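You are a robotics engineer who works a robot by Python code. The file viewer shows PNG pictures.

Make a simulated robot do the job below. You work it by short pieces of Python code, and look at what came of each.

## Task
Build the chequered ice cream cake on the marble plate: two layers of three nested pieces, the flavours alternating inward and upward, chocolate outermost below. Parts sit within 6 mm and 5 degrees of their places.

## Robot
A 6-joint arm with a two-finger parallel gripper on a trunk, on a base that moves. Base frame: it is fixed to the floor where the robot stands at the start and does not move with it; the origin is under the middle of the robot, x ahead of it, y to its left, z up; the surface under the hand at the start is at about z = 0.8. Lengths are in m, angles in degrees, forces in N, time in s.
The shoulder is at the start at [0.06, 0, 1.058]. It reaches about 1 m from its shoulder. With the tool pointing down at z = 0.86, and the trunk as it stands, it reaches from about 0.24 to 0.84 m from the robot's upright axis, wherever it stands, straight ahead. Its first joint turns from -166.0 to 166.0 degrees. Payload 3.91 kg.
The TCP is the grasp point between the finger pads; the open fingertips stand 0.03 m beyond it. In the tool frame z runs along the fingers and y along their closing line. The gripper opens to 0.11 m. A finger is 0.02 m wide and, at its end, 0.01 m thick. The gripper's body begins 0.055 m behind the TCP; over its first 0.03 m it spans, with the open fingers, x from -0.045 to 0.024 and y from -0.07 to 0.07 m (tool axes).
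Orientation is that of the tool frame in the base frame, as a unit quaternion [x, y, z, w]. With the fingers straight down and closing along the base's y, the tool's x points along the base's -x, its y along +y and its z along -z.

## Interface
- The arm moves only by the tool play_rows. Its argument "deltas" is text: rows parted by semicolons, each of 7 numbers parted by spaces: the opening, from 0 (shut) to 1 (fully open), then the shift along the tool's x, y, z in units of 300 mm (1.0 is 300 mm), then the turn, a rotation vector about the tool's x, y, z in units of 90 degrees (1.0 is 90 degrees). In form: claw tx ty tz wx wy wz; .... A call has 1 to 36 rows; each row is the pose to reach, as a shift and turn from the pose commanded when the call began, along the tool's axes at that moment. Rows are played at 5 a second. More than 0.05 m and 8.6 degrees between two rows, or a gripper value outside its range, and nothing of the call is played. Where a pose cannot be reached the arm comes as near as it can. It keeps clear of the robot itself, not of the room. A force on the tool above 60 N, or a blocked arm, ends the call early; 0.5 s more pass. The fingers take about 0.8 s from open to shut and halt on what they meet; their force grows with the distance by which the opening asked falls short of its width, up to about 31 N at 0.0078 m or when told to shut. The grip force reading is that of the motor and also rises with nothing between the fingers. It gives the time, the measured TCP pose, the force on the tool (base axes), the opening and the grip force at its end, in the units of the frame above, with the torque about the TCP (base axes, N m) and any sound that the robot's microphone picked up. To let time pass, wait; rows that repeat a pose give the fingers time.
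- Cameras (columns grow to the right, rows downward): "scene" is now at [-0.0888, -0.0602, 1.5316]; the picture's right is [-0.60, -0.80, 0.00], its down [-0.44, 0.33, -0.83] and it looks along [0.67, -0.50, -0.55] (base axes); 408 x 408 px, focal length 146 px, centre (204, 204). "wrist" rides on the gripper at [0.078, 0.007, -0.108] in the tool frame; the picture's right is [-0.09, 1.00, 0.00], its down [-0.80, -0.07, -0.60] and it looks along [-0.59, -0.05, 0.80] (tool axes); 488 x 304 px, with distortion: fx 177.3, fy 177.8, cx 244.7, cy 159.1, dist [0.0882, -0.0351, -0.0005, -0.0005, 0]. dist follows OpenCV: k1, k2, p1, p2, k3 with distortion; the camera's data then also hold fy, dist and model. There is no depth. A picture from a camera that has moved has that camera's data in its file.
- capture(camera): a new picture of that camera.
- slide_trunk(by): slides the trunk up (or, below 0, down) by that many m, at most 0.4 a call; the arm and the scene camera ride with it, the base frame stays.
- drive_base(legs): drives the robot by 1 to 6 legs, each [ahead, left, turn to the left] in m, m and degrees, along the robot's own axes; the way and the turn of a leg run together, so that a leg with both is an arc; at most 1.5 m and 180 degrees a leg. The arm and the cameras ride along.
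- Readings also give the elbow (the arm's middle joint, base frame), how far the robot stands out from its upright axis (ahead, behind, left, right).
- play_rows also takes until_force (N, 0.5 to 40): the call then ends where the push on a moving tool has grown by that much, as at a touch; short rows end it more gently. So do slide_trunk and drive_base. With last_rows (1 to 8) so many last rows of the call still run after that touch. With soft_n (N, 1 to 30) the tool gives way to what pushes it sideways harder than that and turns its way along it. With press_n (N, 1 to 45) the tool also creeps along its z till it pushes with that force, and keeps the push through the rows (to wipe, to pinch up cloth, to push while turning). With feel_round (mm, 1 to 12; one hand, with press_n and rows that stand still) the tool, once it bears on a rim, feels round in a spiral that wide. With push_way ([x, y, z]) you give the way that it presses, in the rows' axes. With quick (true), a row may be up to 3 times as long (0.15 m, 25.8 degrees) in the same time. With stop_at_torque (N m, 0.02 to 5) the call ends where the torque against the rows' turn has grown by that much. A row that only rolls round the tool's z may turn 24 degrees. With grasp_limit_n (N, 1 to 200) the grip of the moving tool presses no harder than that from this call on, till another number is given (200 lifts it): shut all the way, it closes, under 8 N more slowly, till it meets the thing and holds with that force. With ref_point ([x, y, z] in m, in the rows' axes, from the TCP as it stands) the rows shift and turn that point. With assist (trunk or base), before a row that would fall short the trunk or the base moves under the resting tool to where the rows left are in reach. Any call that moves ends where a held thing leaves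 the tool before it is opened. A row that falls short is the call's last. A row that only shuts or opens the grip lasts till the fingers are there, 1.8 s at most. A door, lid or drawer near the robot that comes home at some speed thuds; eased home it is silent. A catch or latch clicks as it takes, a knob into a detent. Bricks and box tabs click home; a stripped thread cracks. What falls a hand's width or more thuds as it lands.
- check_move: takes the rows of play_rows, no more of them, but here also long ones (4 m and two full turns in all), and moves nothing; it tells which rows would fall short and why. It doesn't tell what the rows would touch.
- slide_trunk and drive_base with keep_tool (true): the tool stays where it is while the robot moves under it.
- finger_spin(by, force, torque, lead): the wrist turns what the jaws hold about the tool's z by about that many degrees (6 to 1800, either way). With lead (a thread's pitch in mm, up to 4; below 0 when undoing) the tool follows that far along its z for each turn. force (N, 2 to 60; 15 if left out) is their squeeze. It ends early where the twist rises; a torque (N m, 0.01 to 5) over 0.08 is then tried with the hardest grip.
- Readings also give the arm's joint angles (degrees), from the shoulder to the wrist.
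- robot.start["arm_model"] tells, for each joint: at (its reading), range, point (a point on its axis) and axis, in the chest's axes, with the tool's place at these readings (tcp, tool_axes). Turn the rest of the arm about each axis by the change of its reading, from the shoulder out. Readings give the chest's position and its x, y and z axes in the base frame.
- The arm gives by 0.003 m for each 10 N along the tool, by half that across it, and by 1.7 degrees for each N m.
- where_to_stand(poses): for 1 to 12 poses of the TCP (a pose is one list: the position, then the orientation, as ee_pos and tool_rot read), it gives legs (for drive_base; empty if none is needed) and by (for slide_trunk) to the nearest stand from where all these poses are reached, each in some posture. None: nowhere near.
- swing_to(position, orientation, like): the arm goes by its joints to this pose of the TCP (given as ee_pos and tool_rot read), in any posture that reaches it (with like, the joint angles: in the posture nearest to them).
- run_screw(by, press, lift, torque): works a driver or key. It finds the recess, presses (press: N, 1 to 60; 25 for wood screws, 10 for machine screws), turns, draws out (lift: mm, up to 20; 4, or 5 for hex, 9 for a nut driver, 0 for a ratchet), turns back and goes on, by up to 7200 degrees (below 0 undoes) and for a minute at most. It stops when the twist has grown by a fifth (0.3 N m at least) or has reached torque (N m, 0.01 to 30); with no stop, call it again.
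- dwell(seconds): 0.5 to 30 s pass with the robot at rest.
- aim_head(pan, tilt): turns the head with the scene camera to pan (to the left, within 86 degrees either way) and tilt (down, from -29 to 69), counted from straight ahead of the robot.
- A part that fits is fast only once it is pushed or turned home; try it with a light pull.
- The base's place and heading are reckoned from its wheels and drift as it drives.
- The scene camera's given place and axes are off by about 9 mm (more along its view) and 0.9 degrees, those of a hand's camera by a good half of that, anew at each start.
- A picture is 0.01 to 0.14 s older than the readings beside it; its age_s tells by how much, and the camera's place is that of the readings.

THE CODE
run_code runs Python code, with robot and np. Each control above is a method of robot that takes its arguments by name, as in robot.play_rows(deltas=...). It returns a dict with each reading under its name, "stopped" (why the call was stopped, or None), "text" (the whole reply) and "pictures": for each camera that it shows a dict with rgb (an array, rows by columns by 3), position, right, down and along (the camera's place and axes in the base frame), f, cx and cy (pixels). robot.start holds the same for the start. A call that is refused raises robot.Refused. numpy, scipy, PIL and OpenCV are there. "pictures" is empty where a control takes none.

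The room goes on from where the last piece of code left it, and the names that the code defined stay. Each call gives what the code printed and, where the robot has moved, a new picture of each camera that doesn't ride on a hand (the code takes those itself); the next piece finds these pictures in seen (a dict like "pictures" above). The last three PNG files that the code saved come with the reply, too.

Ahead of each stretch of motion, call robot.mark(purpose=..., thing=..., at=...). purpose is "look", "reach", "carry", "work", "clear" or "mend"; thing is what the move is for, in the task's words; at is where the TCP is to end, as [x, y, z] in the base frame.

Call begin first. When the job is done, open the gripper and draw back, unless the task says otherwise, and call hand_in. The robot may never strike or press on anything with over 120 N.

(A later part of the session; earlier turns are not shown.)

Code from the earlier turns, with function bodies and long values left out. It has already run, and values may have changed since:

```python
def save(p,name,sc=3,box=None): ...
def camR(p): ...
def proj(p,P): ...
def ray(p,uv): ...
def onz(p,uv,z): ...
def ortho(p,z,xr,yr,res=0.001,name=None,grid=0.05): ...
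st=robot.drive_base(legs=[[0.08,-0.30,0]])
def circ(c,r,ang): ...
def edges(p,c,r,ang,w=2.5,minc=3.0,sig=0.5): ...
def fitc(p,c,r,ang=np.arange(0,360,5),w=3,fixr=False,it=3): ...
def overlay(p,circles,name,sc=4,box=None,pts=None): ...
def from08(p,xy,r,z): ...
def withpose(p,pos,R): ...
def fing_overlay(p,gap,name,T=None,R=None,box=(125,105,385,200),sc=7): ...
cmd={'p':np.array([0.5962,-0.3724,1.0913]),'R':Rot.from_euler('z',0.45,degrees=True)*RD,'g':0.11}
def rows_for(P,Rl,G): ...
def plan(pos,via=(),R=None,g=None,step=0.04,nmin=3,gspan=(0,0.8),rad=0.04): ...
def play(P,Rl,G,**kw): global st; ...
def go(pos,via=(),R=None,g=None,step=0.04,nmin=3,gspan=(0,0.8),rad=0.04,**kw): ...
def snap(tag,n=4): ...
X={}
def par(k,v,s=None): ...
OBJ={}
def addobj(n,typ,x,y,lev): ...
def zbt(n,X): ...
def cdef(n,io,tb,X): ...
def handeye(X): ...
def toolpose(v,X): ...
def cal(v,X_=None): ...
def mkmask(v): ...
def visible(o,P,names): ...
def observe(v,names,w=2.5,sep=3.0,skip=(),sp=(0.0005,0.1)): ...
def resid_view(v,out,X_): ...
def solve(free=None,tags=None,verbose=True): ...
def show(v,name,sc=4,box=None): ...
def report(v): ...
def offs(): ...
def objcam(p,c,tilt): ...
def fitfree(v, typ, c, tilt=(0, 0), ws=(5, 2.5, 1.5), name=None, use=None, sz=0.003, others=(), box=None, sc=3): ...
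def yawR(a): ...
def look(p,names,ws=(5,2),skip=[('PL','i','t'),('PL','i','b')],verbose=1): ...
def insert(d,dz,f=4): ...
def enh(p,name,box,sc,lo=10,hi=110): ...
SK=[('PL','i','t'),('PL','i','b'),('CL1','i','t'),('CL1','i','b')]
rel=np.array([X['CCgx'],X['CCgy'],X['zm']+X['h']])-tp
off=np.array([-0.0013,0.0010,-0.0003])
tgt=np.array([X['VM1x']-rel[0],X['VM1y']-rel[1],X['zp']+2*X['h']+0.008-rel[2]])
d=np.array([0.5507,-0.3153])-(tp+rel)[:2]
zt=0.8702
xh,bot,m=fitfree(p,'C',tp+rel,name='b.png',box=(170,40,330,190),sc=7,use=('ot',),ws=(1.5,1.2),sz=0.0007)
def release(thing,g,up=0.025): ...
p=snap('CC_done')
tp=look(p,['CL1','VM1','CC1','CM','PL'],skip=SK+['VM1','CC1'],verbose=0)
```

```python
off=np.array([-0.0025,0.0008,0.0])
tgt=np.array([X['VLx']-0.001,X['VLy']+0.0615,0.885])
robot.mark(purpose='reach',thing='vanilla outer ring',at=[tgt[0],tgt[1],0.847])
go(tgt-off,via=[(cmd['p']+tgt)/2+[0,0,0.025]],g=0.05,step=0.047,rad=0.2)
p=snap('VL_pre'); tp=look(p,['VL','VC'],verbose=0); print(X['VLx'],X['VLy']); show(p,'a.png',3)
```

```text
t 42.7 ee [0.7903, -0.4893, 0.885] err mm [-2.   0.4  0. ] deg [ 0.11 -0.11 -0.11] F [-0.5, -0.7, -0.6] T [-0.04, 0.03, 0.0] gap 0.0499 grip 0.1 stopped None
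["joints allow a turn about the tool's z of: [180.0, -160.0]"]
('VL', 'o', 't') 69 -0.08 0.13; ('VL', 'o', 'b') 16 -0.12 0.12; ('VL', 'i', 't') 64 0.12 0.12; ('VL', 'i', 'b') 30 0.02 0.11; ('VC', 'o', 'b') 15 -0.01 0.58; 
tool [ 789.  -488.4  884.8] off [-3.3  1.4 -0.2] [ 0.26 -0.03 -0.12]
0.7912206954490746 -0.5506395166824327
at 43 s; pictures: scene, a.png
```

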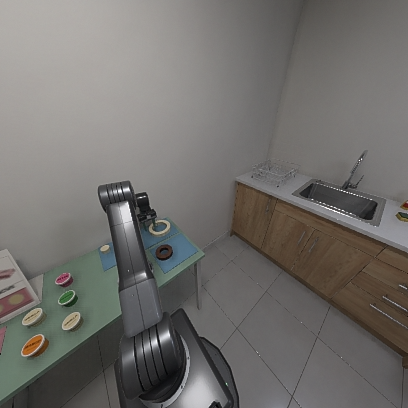

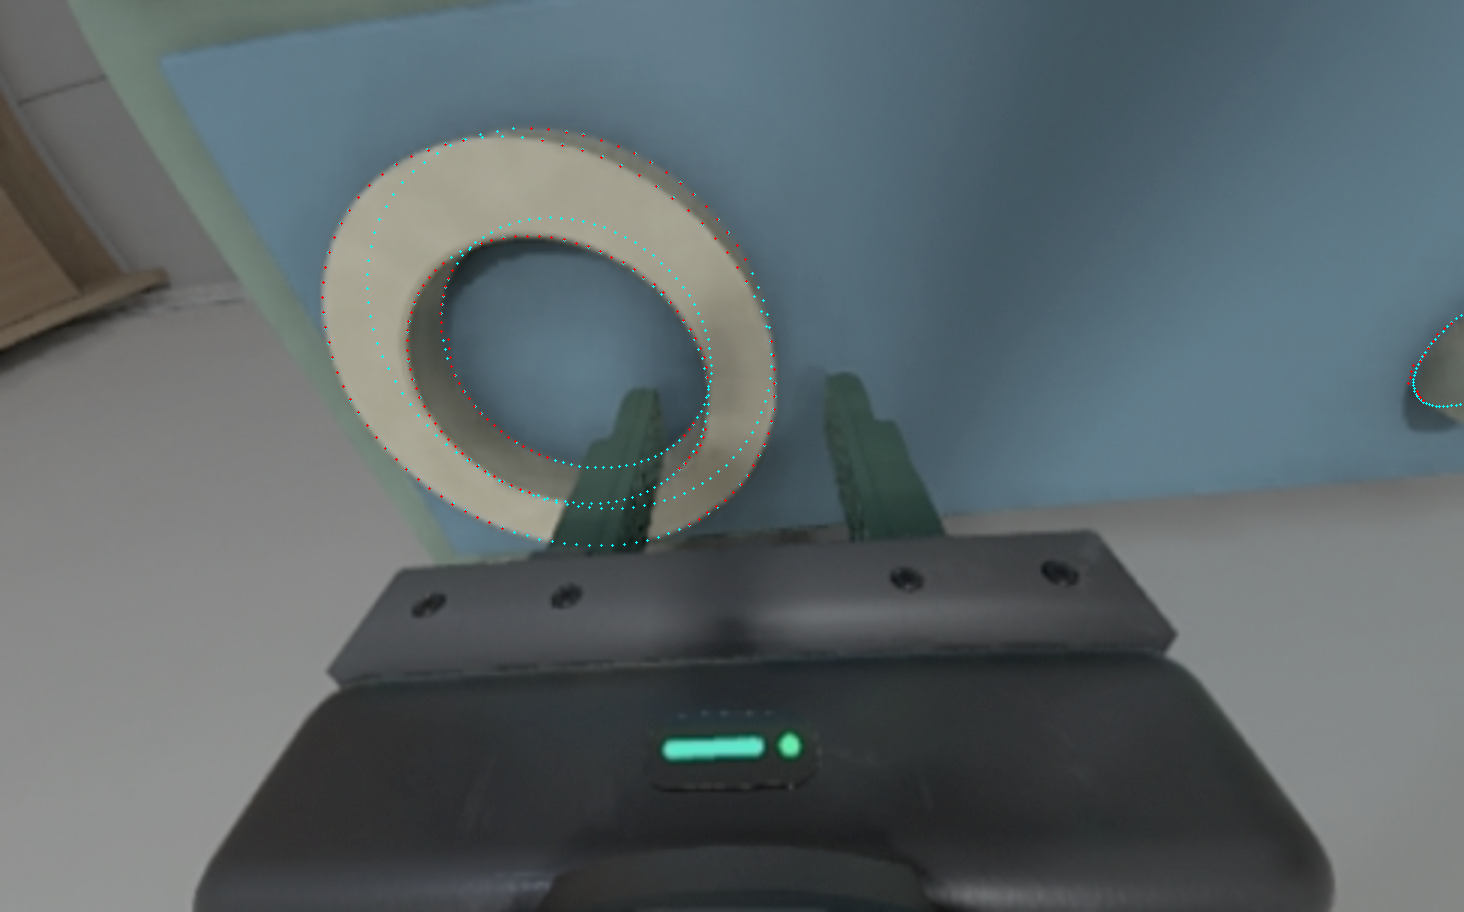

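```python
tgt=np.array([X['VLx']-0.001,X['VLy']+0.0616,X['zm']+X['h']+0.0155])
robot.mark(purpose='reach',thing='vanilla outer ring',at=tgt.tolist())
P,Rl,G=plan(cmd['p']+tgt-tp,nmin=4,g=0.042)
play(P+[P[-1]],Rl+[Rl[-1]],G+[0.0],grasp_limit_n=20)
p=snap('VL_grip'); addobj('VLg','L',X['VLx'],X['VLy'],'m')
tp=look(p,['VLg'],verbose=0); show(p,'a.png',3)
rel=np.array([X['VLgx'],X['VLgy'],X['zm']+X['h']])-tp; print(rel)
```

```text
t 45.0 ee [0.7909, -0.4903, 0.8456] err mm [-2.6  0.1  0.1] deg [ 0.    0.   -0.11] F [-0.9, 0.3, 0.6] T [0.02, 0.0, 0.0] gap 0.0228 grip 18.9 stopped None
["joints allow a turn about the tool's z of: [180.0, -160.0]"]
('VLg', 'o', 't') 47 -0.03 0.11; ('VLg', 'o', 'b') 21 -0.04 0.12; ('VLg', 'i', 't') 46 0.06 0.12; ('VLg', 'i', 'b') 32 0.02 0.10; 
tool [ 790.7 -489.8  845.3] off [-2.9  0.6 -0.2] [ 0.04 -0.   -0.07]
[ 0.00205469 -0.06136883 -0.01550072]
at 45 s; pictures: scene, a.png
```

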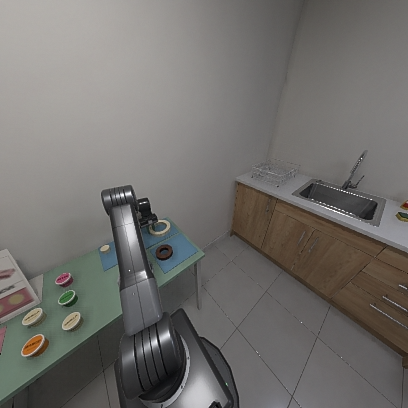

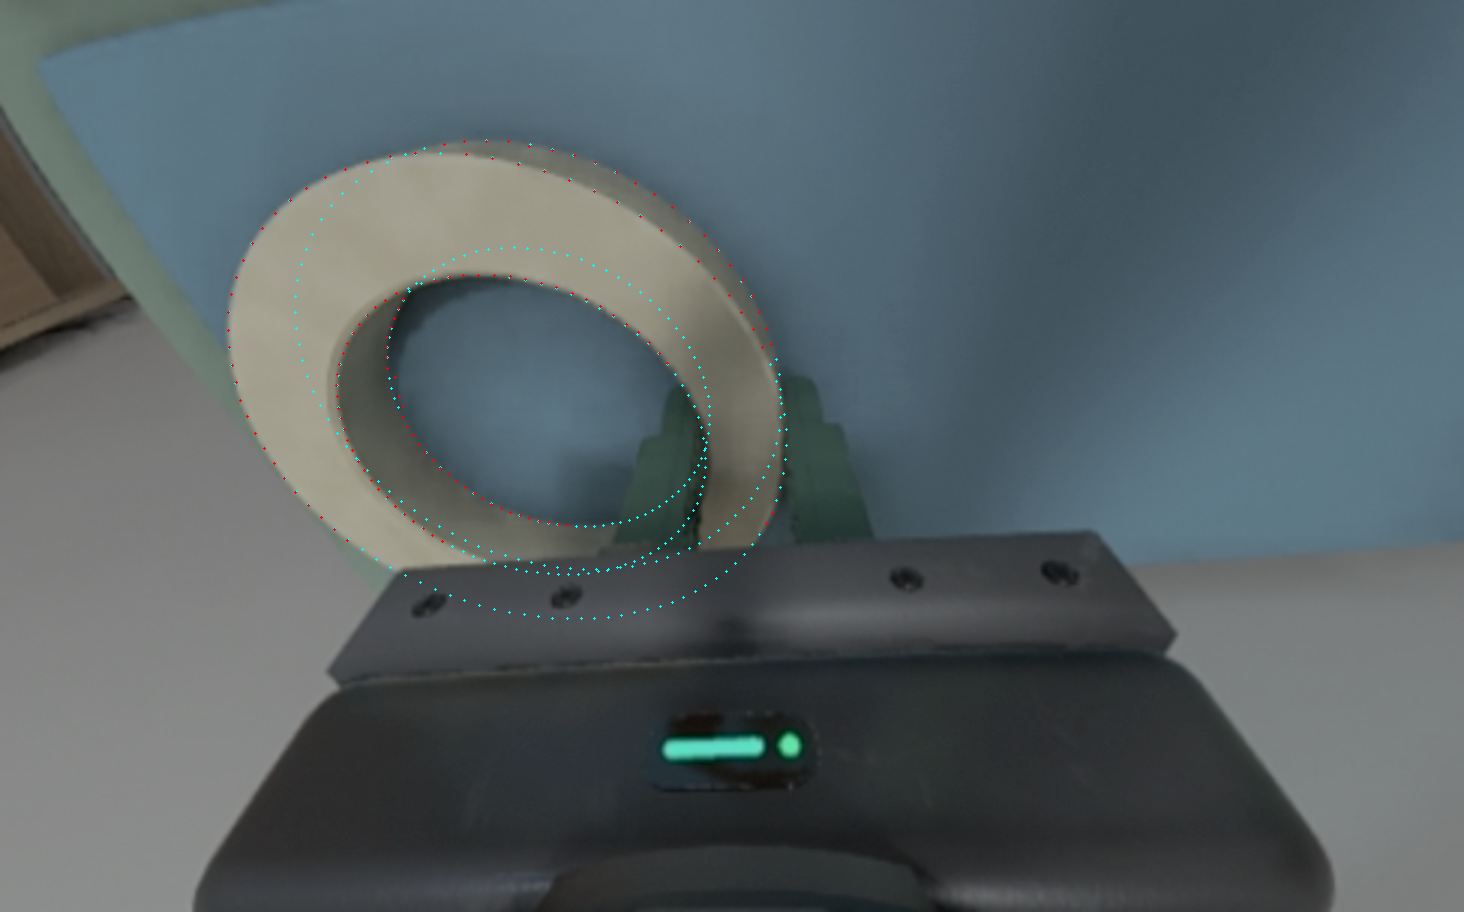

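```python
off=np.array([-0.0022,0.0011,-0.0004])
tgt=np.array([0.5503-rel[0],-0.3154-rel[1],X['zp']+2*X['h']+0.010-rel[2]])
robot.mark(purpose='carry',thing='vanilla outer ring',at=[tgt[0],tgt[1],0.875])
go(tgt-off,via=[cmd['p']+[0,0,0.06],tgt-off+[0,0,0.02]],step=0.04,rad=0.035)
p=snap('VL_hover')
xh,bot,m=fitfree(p,'L',toolpose(p,X)[0]+rel,ws=(2.5,1.5)); p['xmask']=m
tp=look(p,['CL1','VM1','CC1','CM','PL'],skip=SK+['VM1','CC1'],verbose=0); print([(k,round(X[k]*1e3,1)) for k in('CL1x','CL1y','PLx','PLy')]); show(p,'a.png',6,(0,0,300,230))
xh,bot,m=fitfree(p,'L',xh[:3],ws=(2.5,1.5))
```

```text
t 48.7 ee [0.55, -0.2542, 0.8855] err mm [-0.4  0.9  0.2] deg [-0.    0.23 -0.11] F [0.0, 0.0, -0.7] T [0.08, 0.02, 0.02] gap 0.0228 grip 18.8 stopped None
["joints allow a turn about the tool's z of: [150.0, -180.0]"]
top [ 551.9 -314.6  869.9] bottom [ 551.6 -314.5  844.9] tilt [0.11 0.63] top-TCP [  1.9 -61.3 -15.8] n [48, 21, 46, 32]
('CL1', 'o', 'b') 16 -0.38 0.38; ('CM', 'o', 't') 74 0.11 0.28; ('CM', 'o', 'b') 15 -0.13 0.13; ('CM', 'i', 't') 53 -0.21 0.21; ('CM', 'i', 'b') 12 -0.36 0.36; ('PL', 'o', 't') 17 0.44 0.58; 
tool [ 549.2 -252.8  886.1] off [-1.2  2.3  0.8] [-0.07  0.21 -0.07]
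[('CL1x', np.float64(550.5)), ('CL1y', np.float64(-316.1)), ('PLx', np.float64(549.8)), ('PLy', np.float64(-314.0))]
top [ 551.2 -314.   870.3] bottom [ 550.9 -314.   845.4] tilt [0.08 0.62] top-TCP [  1.9 -61.2 -15.8] n [48, 21, 46, 32]
at 49 s; pictures: scene, a.png
```

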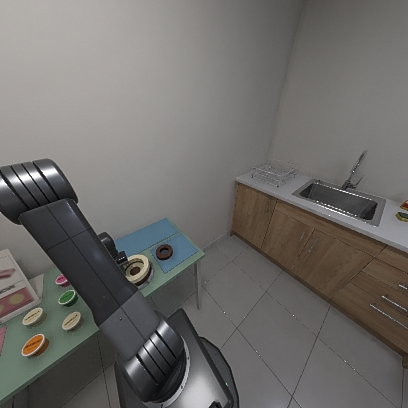

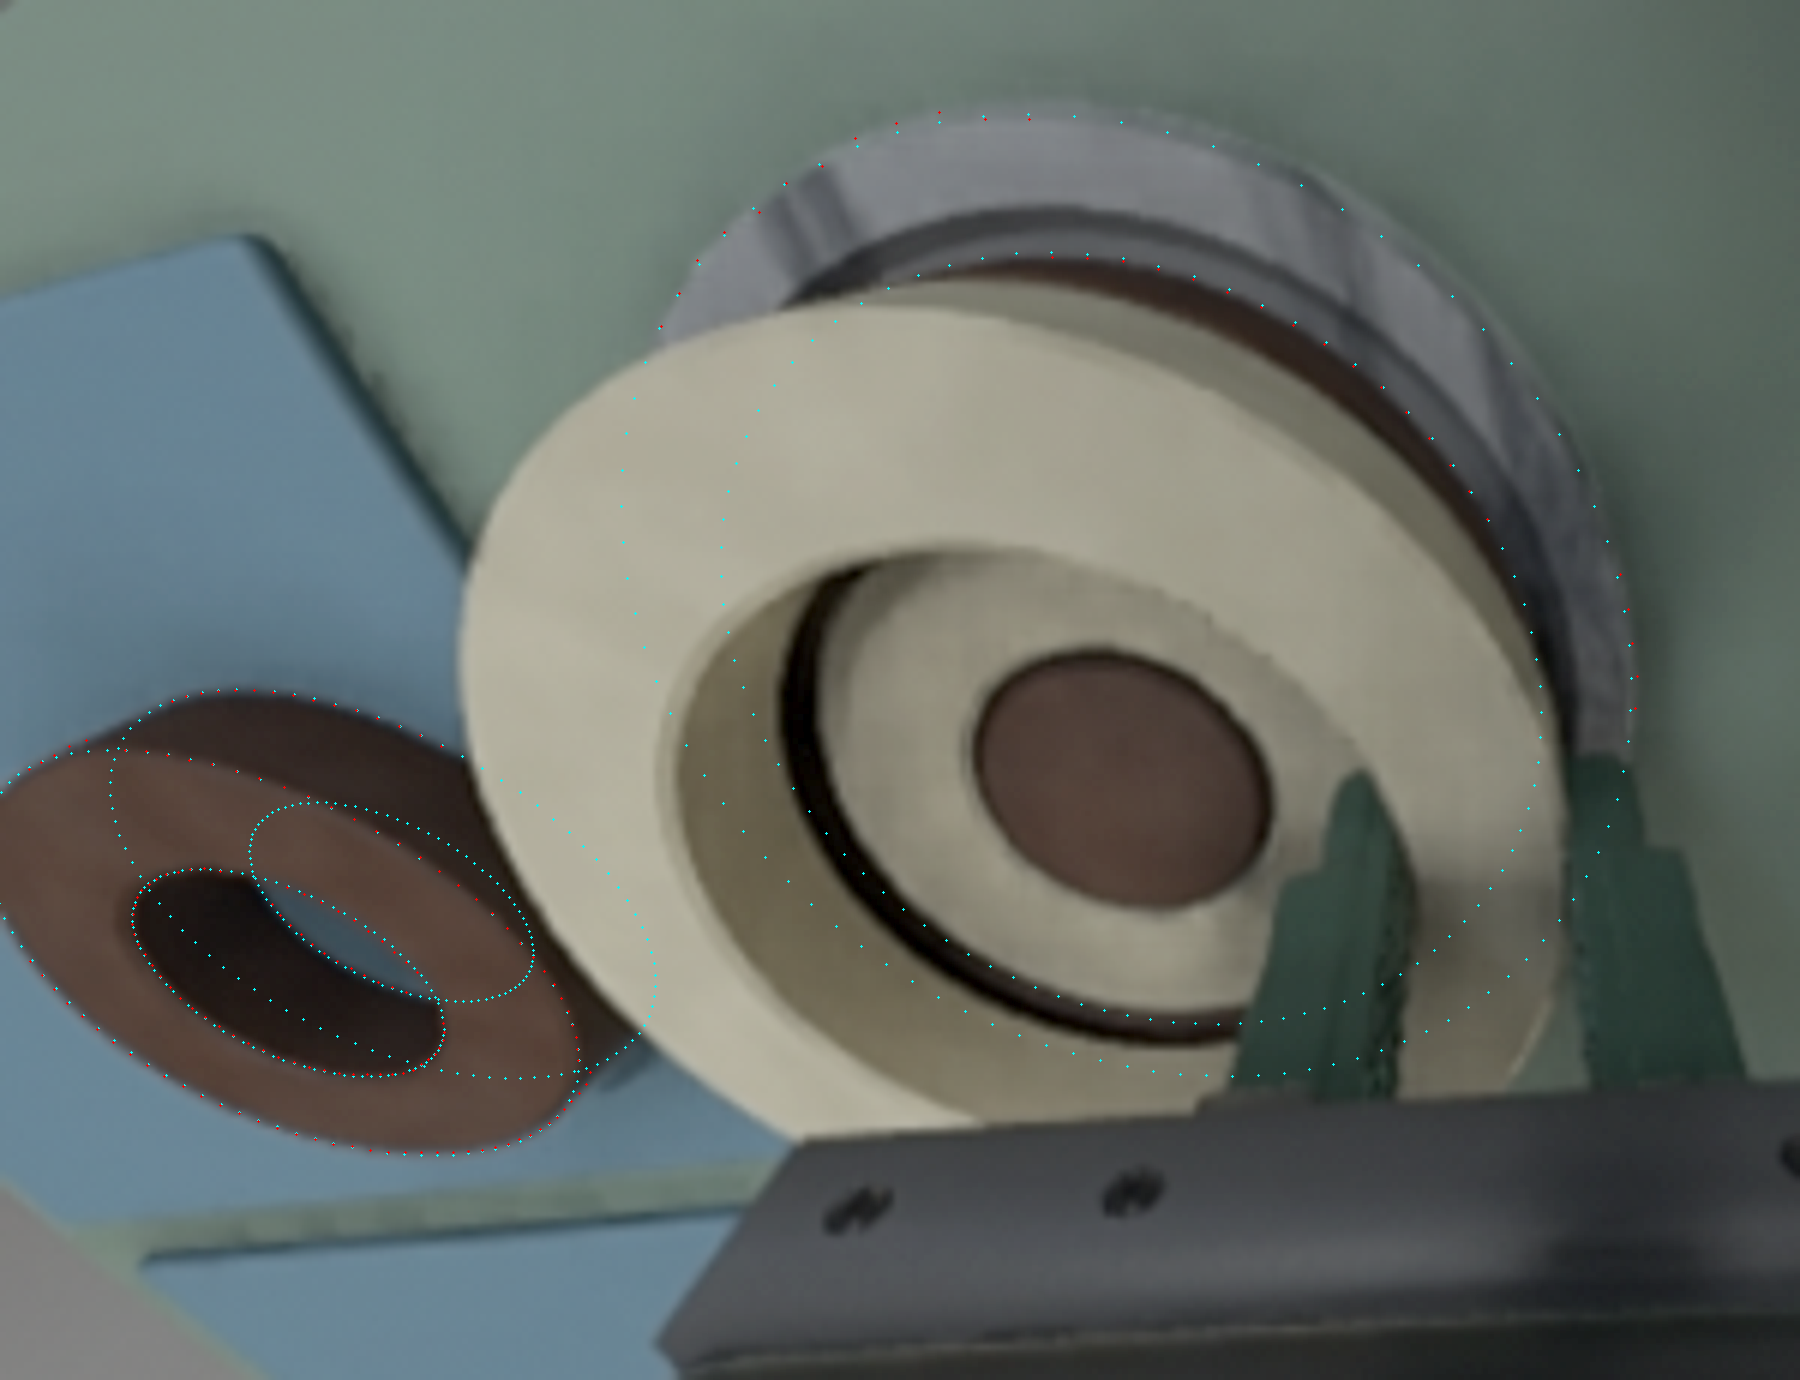

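```python
c0=cmd['p'].copy()
P=[c0+[-0.0004,-0.0010,z] for z in(-0.004,-0.0075,-0.0095,-0.011,-0.012,-0.013,-0.014)]
robot.mark(purpose='carry',thing='vanilla outer ring',at=[0.549,-0.254,0.875])
play(P,[cmd['R']]*len(P),[0]*len(P),until_force=3)
p=snap('VL_down'); xh,bot,m=fitfree(p,'L',toolpose(p,X)[0]+rel,ws=(2.5,1.5)); p['xmask']=m
tp=look(p,['CL1','VM1','CC1','CM','PL'],skip=SK+['VM1','CC1'],verbose=0); show(p,'a.png',5,(0,0,300,230))
xh,bot,m=fitfree(p,'L',xh[:3],ws=(2.5,1.5))
```

```text
t 50.0 ee [0.5479, -0.2545, 0.8775] err mm [-2.1  1.6  6.2] deg [-0.11  0.23 -0.11] F [0.5, 0.2, -1.4] T [0.03, -0.02, 0.03] gap 0.0228 grip 19.0 stopped stopped in row 4: the force on the tool changed by as much as was asked; the commanded pose now lies on the row's line, as far along as the tool got
["joints allow a turn about the tool's z of: [150.0, -180.0]", "stopped in row 4: the force on the tool changed by as much as was asked; the commanded pose now lies on the row's line, as far along as the tool got"]
top [ 549.8 -315.9  862.6] bottom [ 549.8 -316.   837.6] tilt [-0.12 -0.1 ] top-TCP [  1.8 -61.3 -15.1] n [47, 20, 46, 31]
('CL1', 'o', 'b') 15 -0.16 0.16; ('CM', 'o', 't') 71 0.21 0.25; ('CM', 'o', 'b') 18 -0.08 0.11; ('CM', 'i', 't') 55 -0.12 0.27; ('CM', 'i', 'b') 11 -0.58 0.58; ('PL', 'o', 't') 15 0.82 0.82; 
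tool [ 547.5 -254.8  877.8] off [-2.5  1.3  6.5] [-0.17  0.23 -0.07]
top [ 549.3 -316.1  862.7] bottom [ 549.3 -316.1  837.7] tilt [-0.14 -0.04] top-TCP [  1.8 -61.3 -15.2] n [47, 20, 46, 29]
at 50 s; pictures: scene, a.png
```

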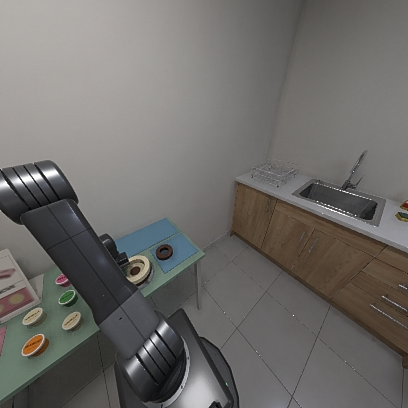

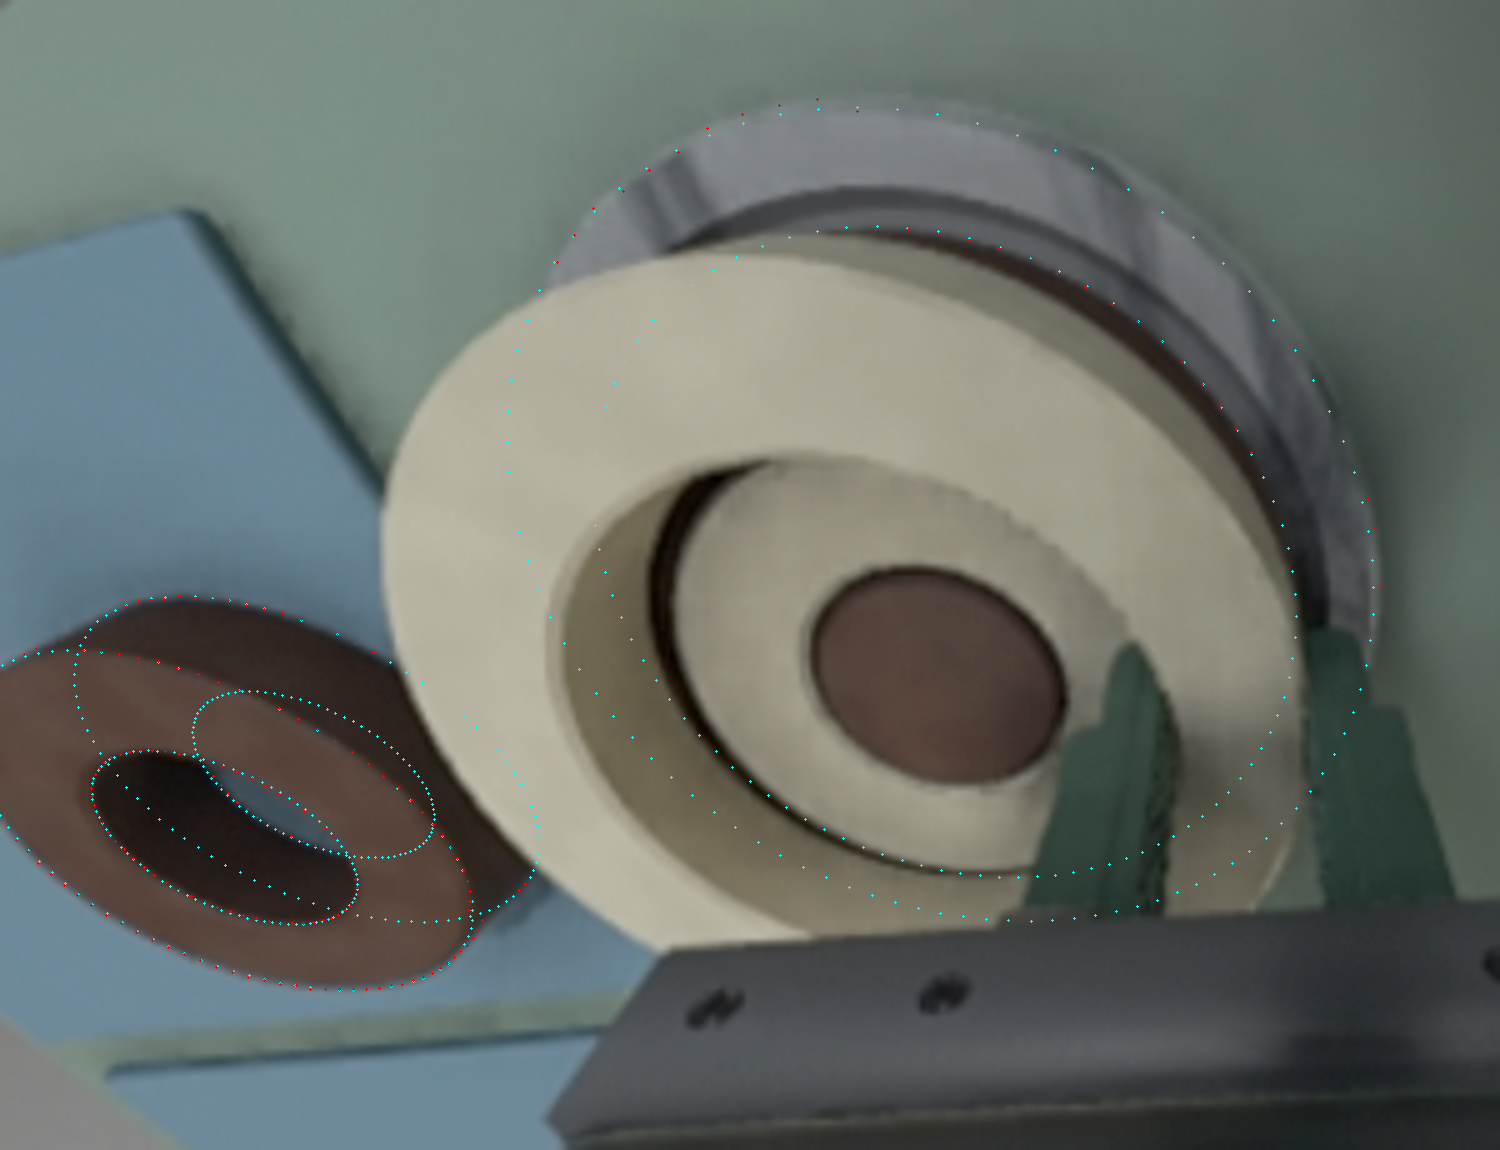

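```python
cmd['p'][2]=0.8778; p['cmd']=dict(cmd)
par('z2',0.837,0.002)
def zbt(n,X):
    typ,lev=OBJ[n]
    if typ=='P': return X['zp'],X['zp']+X['hrim']
    zb={'m':X['zm'],'1':X['zp'],'2':X['z2']}[lev]; return zb,zb+X['h']
c0=cmd['p']+[0.0007,0.001,-0.0005]
robot.mark(purpose='clear',thing='vanilla outer ring',at=(tp+[0,0,0.035]).tolist())
play([c0+[0,0,0.035*k] for k in(0,0,0.24,0.64,1)],[cmd['R']]*5,[0]+[0.042]*4)
p=snap('VL_done'); addobj('VL2','L',0.550,-0.3155,'2')
tp=look(p,['VL2','CL1','VM1','CC1','CM','PL'],skip=SK+['VM1','CC1'],verbose=0,ws=(4,2)); print([(k,round(X[k]*1e3,1)) for k in('VL2x','VL2y','z2','CL1x','CL1y','PLx','PLy')]); show(p,'a.png',5,(0,0,300,230))
```

```text
t 51.8 ee [0.5487, -0.2544, 0.9122] err mm [-2.   0.7 -0.1] deg [-0.11  0.23 -0.11] F [0.4, -0.8, -0.2] T [-0.03, -0.01, 0.03] gap 0.0417 grip 0.0 stopped None
["joints allow a turn about the tool's z of: [150.0, -180.0]"]
('VL2', 'o', 't') 56 -0.11 0.16; ('VL2', 'o', 'b') 10 0.07 0.07; ('VL2', 'i', 't') 60 0.10 0.14; ('CL1', 'o', 'b') 12 -0.10 0.10; ('CM', 'o', 't') 89 -0.00 0.12; ('CM', 'o', 'b') 30 -0.12 0.12; ('CM', 'i', 't') 53 0.06 0.13; ('CM', 'i', 'b') 14 -0.07 0.07; ('PL', 'o', 't') 19 0.27 0.37; 
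tool [ 548.5 -254.2  912.3] off [-2.3  0.9 -0. ] [-0.16  0.21 -0.09]
[('VL2x', np.float64(550.9)), ('VL2y', np.float64(-314.9)), ('z2', np.float64(837.8)), ('CL1x', np.float64(550.6)), ('CL1y', np.float64(-316.0)), ('PLx', np.float64(549.9)), ('PLy', np.float64(-314.0))]
at 52 s; pictures: scene, a.png
```

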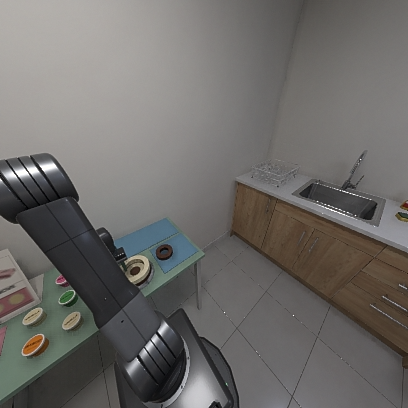

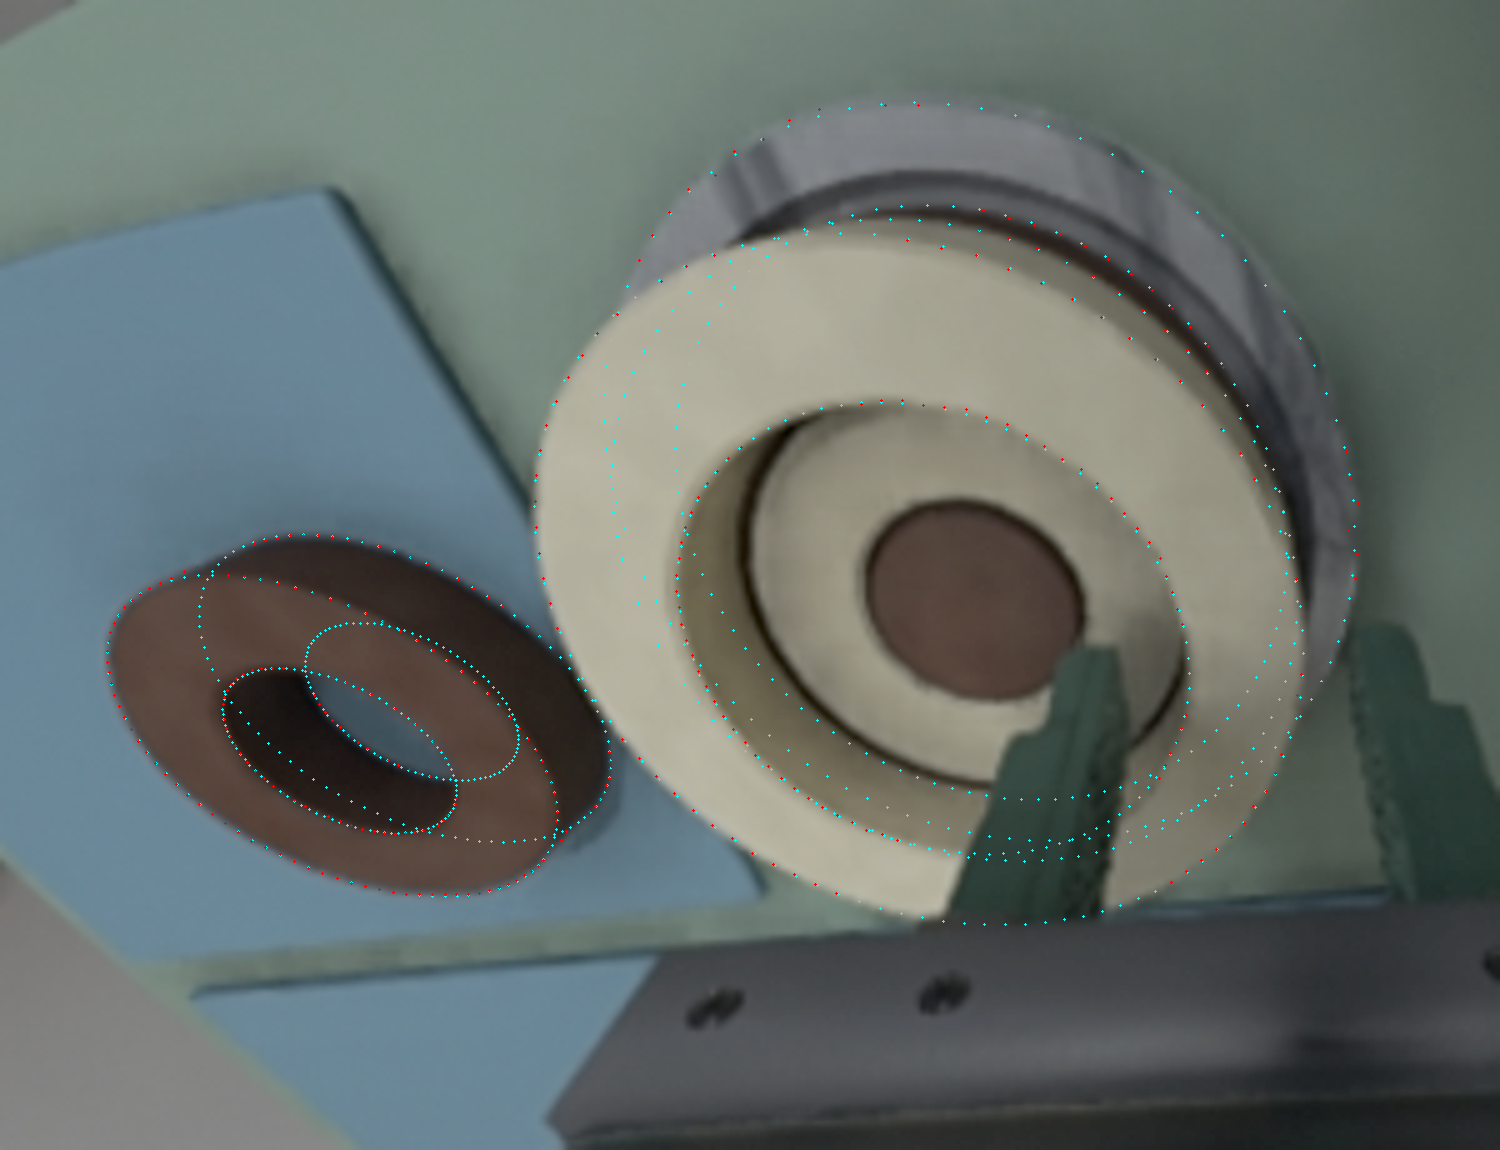

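```python
off=np.array([-0.0021,0.001,0.0])
tgt=np.array([X['CMx'],X['CMy'],0.897])
robot.mark(purpose='reach',thing='chocolate middle ring',at=[tgt[0],tgt[1],0.855])
go(tgt-off,via=[tgt-off+[0,0.005,0.035]],g=0.11,step=0.047,rad=0.06)
p=snap('CM_pre'); tp=look(p,['CM','VL2','CL1','VM1','CC1','PL'],skip=SK+['VM1','CC1'],verbose=0,ws=(4,2)); print([(k,round(X[k]*1e3,1)) for k in('CMx','CMy','VL2x','VL2y','z2','CL1x','CL1y','PLx','PLy')]); show(p,'a.png',3)
```

```text
t 53.9 ee [0.5824, -0.4883, 0.8966] err mm [-1.7  1.1 -0.4] deg [ 0.11  0.34 -0.11] F [-0.2, 0.8, 0.5] T [-0.01, 0.0, -0.03] gap 0.1076 grip 0.0 stopped None
["joints allow a turn about the tool's z of: [180.0, -150.0]"]
('CM', 'o', 't') 79 0.05 0.13; ('CM', 'o', 'b') 17 0.06 0.09; ('CM', 'i', 't') 51 0.01 0.14; ('CM', 'i', 'b') 26 0.15 0.15; ('VL2', 'o', 't') 36 -0.09 0.22; ('VL2', 'o', 'b') 14 0.15 0.15; ('VL2', 'i', 't') 39 0.16 0.27; ('VL2', 'i', 'b') 11 -0.16 0.16; ('CL1', 'o', 'b') 1 1.30 1.30; ('PL', 'o', 't') 4 -0.21 0.21; 
tool [ 582.  -489.1  896.3] off [-2.1  0.3 -0.7] [ 0.02  0.32 -0.02]
[('CMx', np.float64(582.0)), ('CMy', np.float64(-488.3)), ('VL2x', np.float64(551.1)), ('VL2y', np.float64(-315.3)), ('z2', np.float64(837.4)), ('CL1x', np.float64(550.7)), ('CL1y', np.float64(-316.0)), ('PLx', np.float64(549.9)), ('PLy', np.float64(-313.9))]
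at 54 s; pictures: scene, a.png
```

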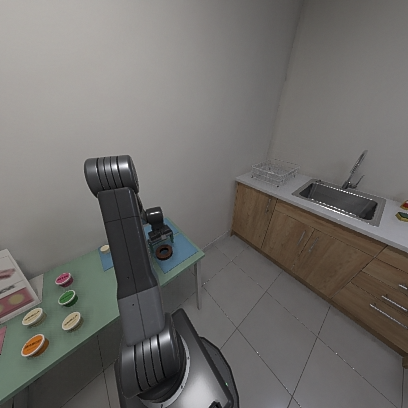

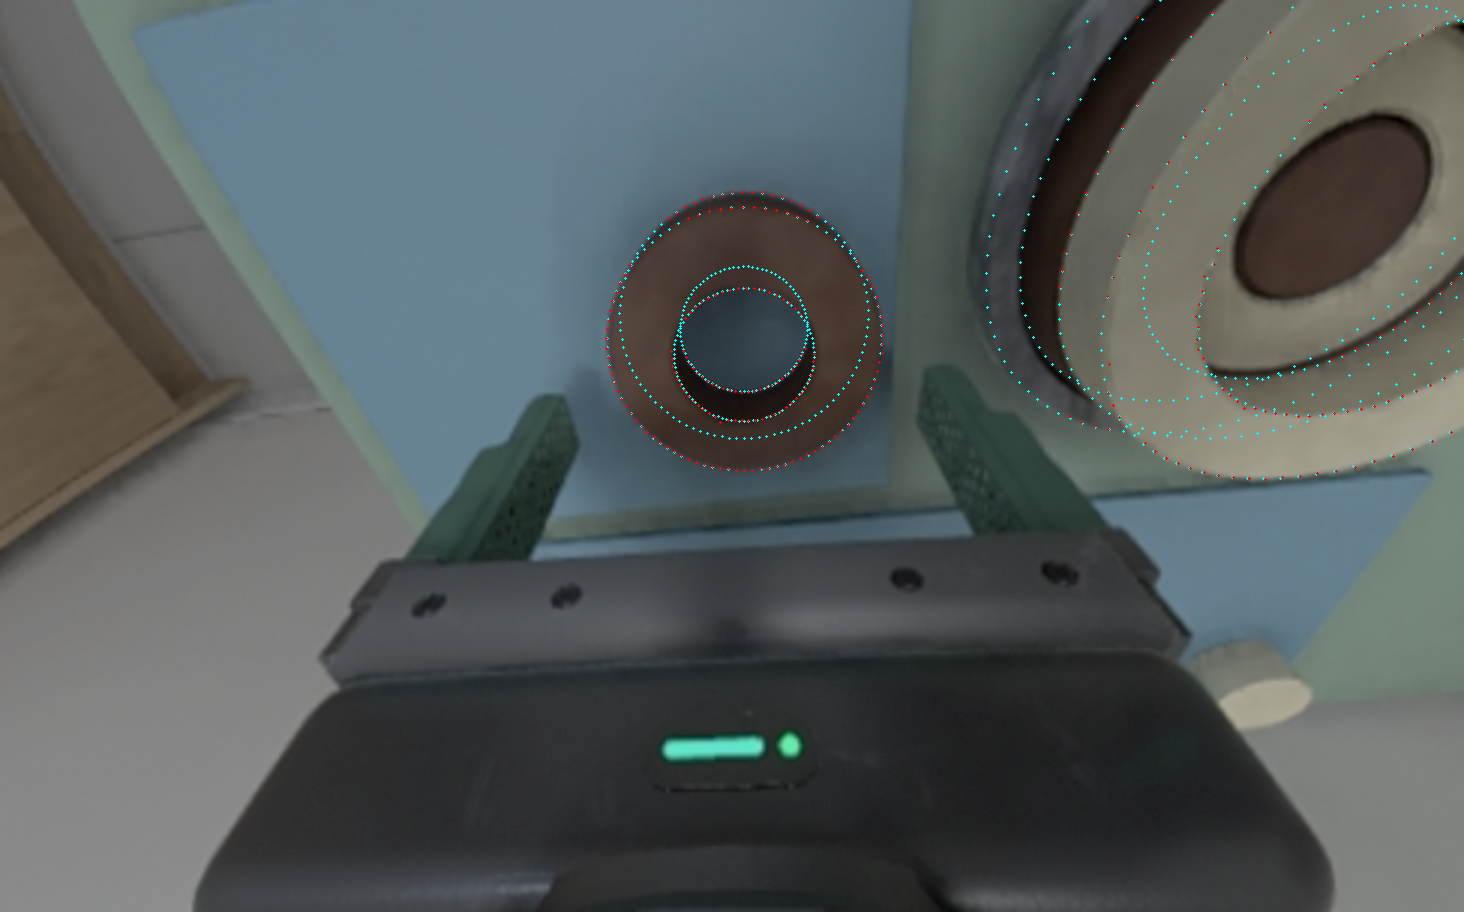

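```python
tgt=np.array([X['CMx'],X['CMy']+0.0003,X['zm']+X['h']+0.0253])
robot.mark(purpose='reach',thing='chocolate middle ring',at=tgt.tolist())
P,Rl,G=plan(cmd['p']+tgt-tp,nmin=4)
play(P+[P[-1]],Rl+[Rl[-1]],G+[0.0],grasp_limit_n=14)
p=snap('CM_grip'); addobj('CMg','M',X['CMx'],X['CMy'],'m')
tp=look(p,['CMg','VL2','CL1','VM1','CC1','PL'],skip=SK+['VM1','CC1'],verbose=0,ws=(4,2)); show(p,'a.png',3)
rel=np.array([X['CMgx'],X['CMgy'],X['zm']+X['h']])-tp; print(rel)
```

```text
t 56.2 ee [0.5832, -0.4867, 0.8553] err mm [-0.9  1.6 -0.5] deg [-0.11  0.11 -0.11] F [-0.3, -0.3, -0.4] T [-0.02, -0.04, -0.02] gap 0.0967 grip 11.7 stopped None
["joints allow a turn about the tool's z of: [180.0, -150.0]"]
('CMg', 'o', 't') 51 -0.03 0.13; ('CMg', 'o', 'b') 22 -0.03 0.08; ('CMg', 'i', 't') 54 0.14 0.16; ('CMg', 'i', 'b') 27 0.13 0.14; ('VL2', 'o', 't') 35 -0.09 0.19; ('VL2', 'o', 'b') 14 0.11 0.11; ('VL2', 'i', 't') 27 0.04 0.35; ('VL2', 'i', 'b') 5 -0.32 0.32; ('CL1', 'o', 'b') 3 0.28 0.28; ('PL', 'o', 't') 9 -0.02 0.36; 
tool [ 582.5 -487.   855. ] off [-1.6  1.3 -0.9] [-0.11  0.06 -0.04]
[-1.63782453e-04 -2.00721379e-06 -2.50591770e-02]
at 56 s; pictures: scene, a.png
```

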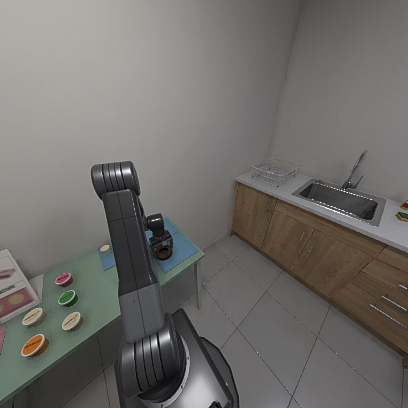

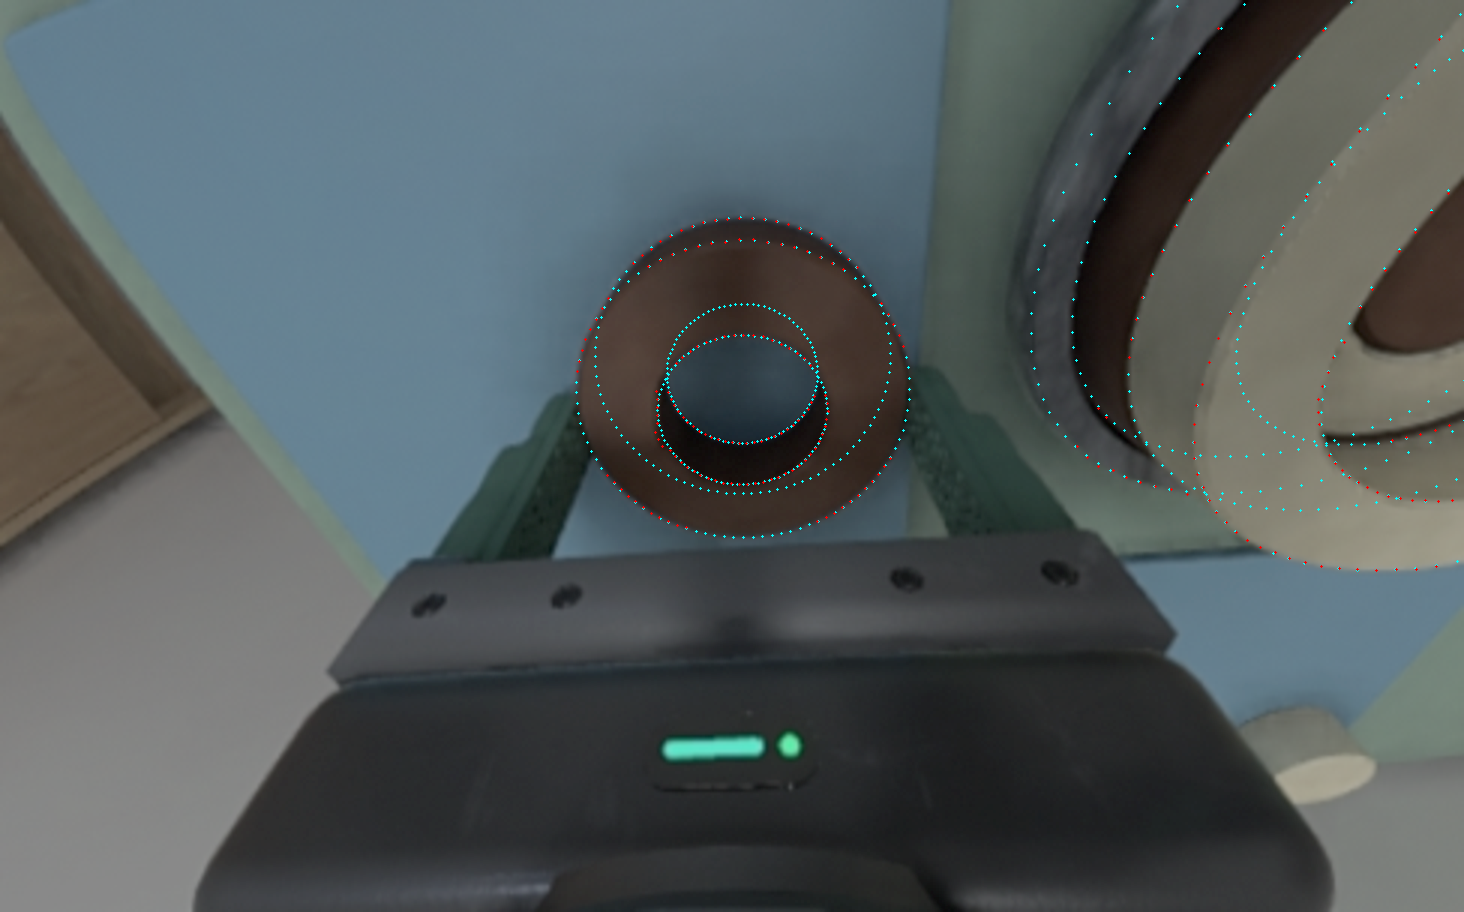

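```python
off=np.array([-0.0018,0.0012,-0.0003])
tgt=np.array([X['VL2x']-rel[0],X['VL2y']-rel[1],X['z2']+2*X['h']+0.010-rel[2]])
robot.mark(purpose='carry',thing='chocolate middle ring',at=[tgt[0],tgt[1],0.8985])
go(tgt-off,via=[cmd['p']+[0,0,0.085],tgt-off+[0,0,0.018]],step=0.036,rad=0.03)
p=snap('CM_hover')
xh,bot,m=fitfree(p,'M',toolpose(p,X)[0]+rel,ws=(2,1.5),use=('ot','it','ib')); p['xmask']=m
tp=look(p,['VL2','CL1','VM1','CC1','PL'],skip=SK+['VM1','CC1'],verbose=0,ws=(4,2)); print([(k,round(X[k]*1e3,1)) for k in('VL2x','VL2y','z2','CL1x','CL1y','PLx','PLy')]); show(p,'a.png',6,(140,0,360,200))
xl,_,_=fitfree(p,'L',[X['VL2x'],X['VL2y'],X['z2']+X['h']],use=('ot',),sz=0.0005,ws=(2,1.5))
xh,bot,m=fitfree(p,'M',tp+rel,ws=(2,1.5),use=('ot','it','ib'),name='b.png',box=(140,0,360,200),sc=6)
```

```text
t 59.0 ee [0.5513, -0.3147, 0.9221] err mm [-1.9  1.8 -0.7] deg [-0.11  0.23 -0.11] F [-0.2, -0.3, -1.0] T [0.01, 0.0, 0.01] gap 0.0966 grip 11.9 stopped None
["joints allow a turn about the tool's z of: [160.0, -180.0]"]
top [ 550.6 -315.2  897.6] bottom [ 550.5 -315.1  872.6] tilt [0.22 0.24] top-TCP [ -0.5  -0.1 -24.6] n [46, 76, 36]
('VL2', 'o', 't') 22 -0.09 0.13; ('VL2', 'i', 't') 6 0.86 0.86; ('PL', 'o', 't') 37 -0.02 0.51; 
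tool [ 551.3 -315.2  922.5] off [-1.9  1.3 -0.3] [-0.06  0.21 -0.03]
[('VL2x', np.float64(551.2)), ('VL2y', np.float64(-315.2)), ('z2', np.float64(837.4)), ('CL1x', np.float64(550.7)), ('CL1y', np.float64(-316.1)), ('PLx', np.float64(549.9)), ('PLy', np.float64(-314.0))]
top [ 551.3 -315.2  862.5] bottom [ 551.7 -315.2  837.6] tilt [ 0.02 -1.02] top-TCP [  0.   -0.1 -59.9] n [47]
top [ 550.8 -315.2  897.9] bottom [ 550.6 -315.1  872.9] tilt [0.23 0.27] top-TCP [ -0.5  -0.1 -24.6] n [46, 76, 36]
at 59 s; pictures: scene, a.png, b.png
```

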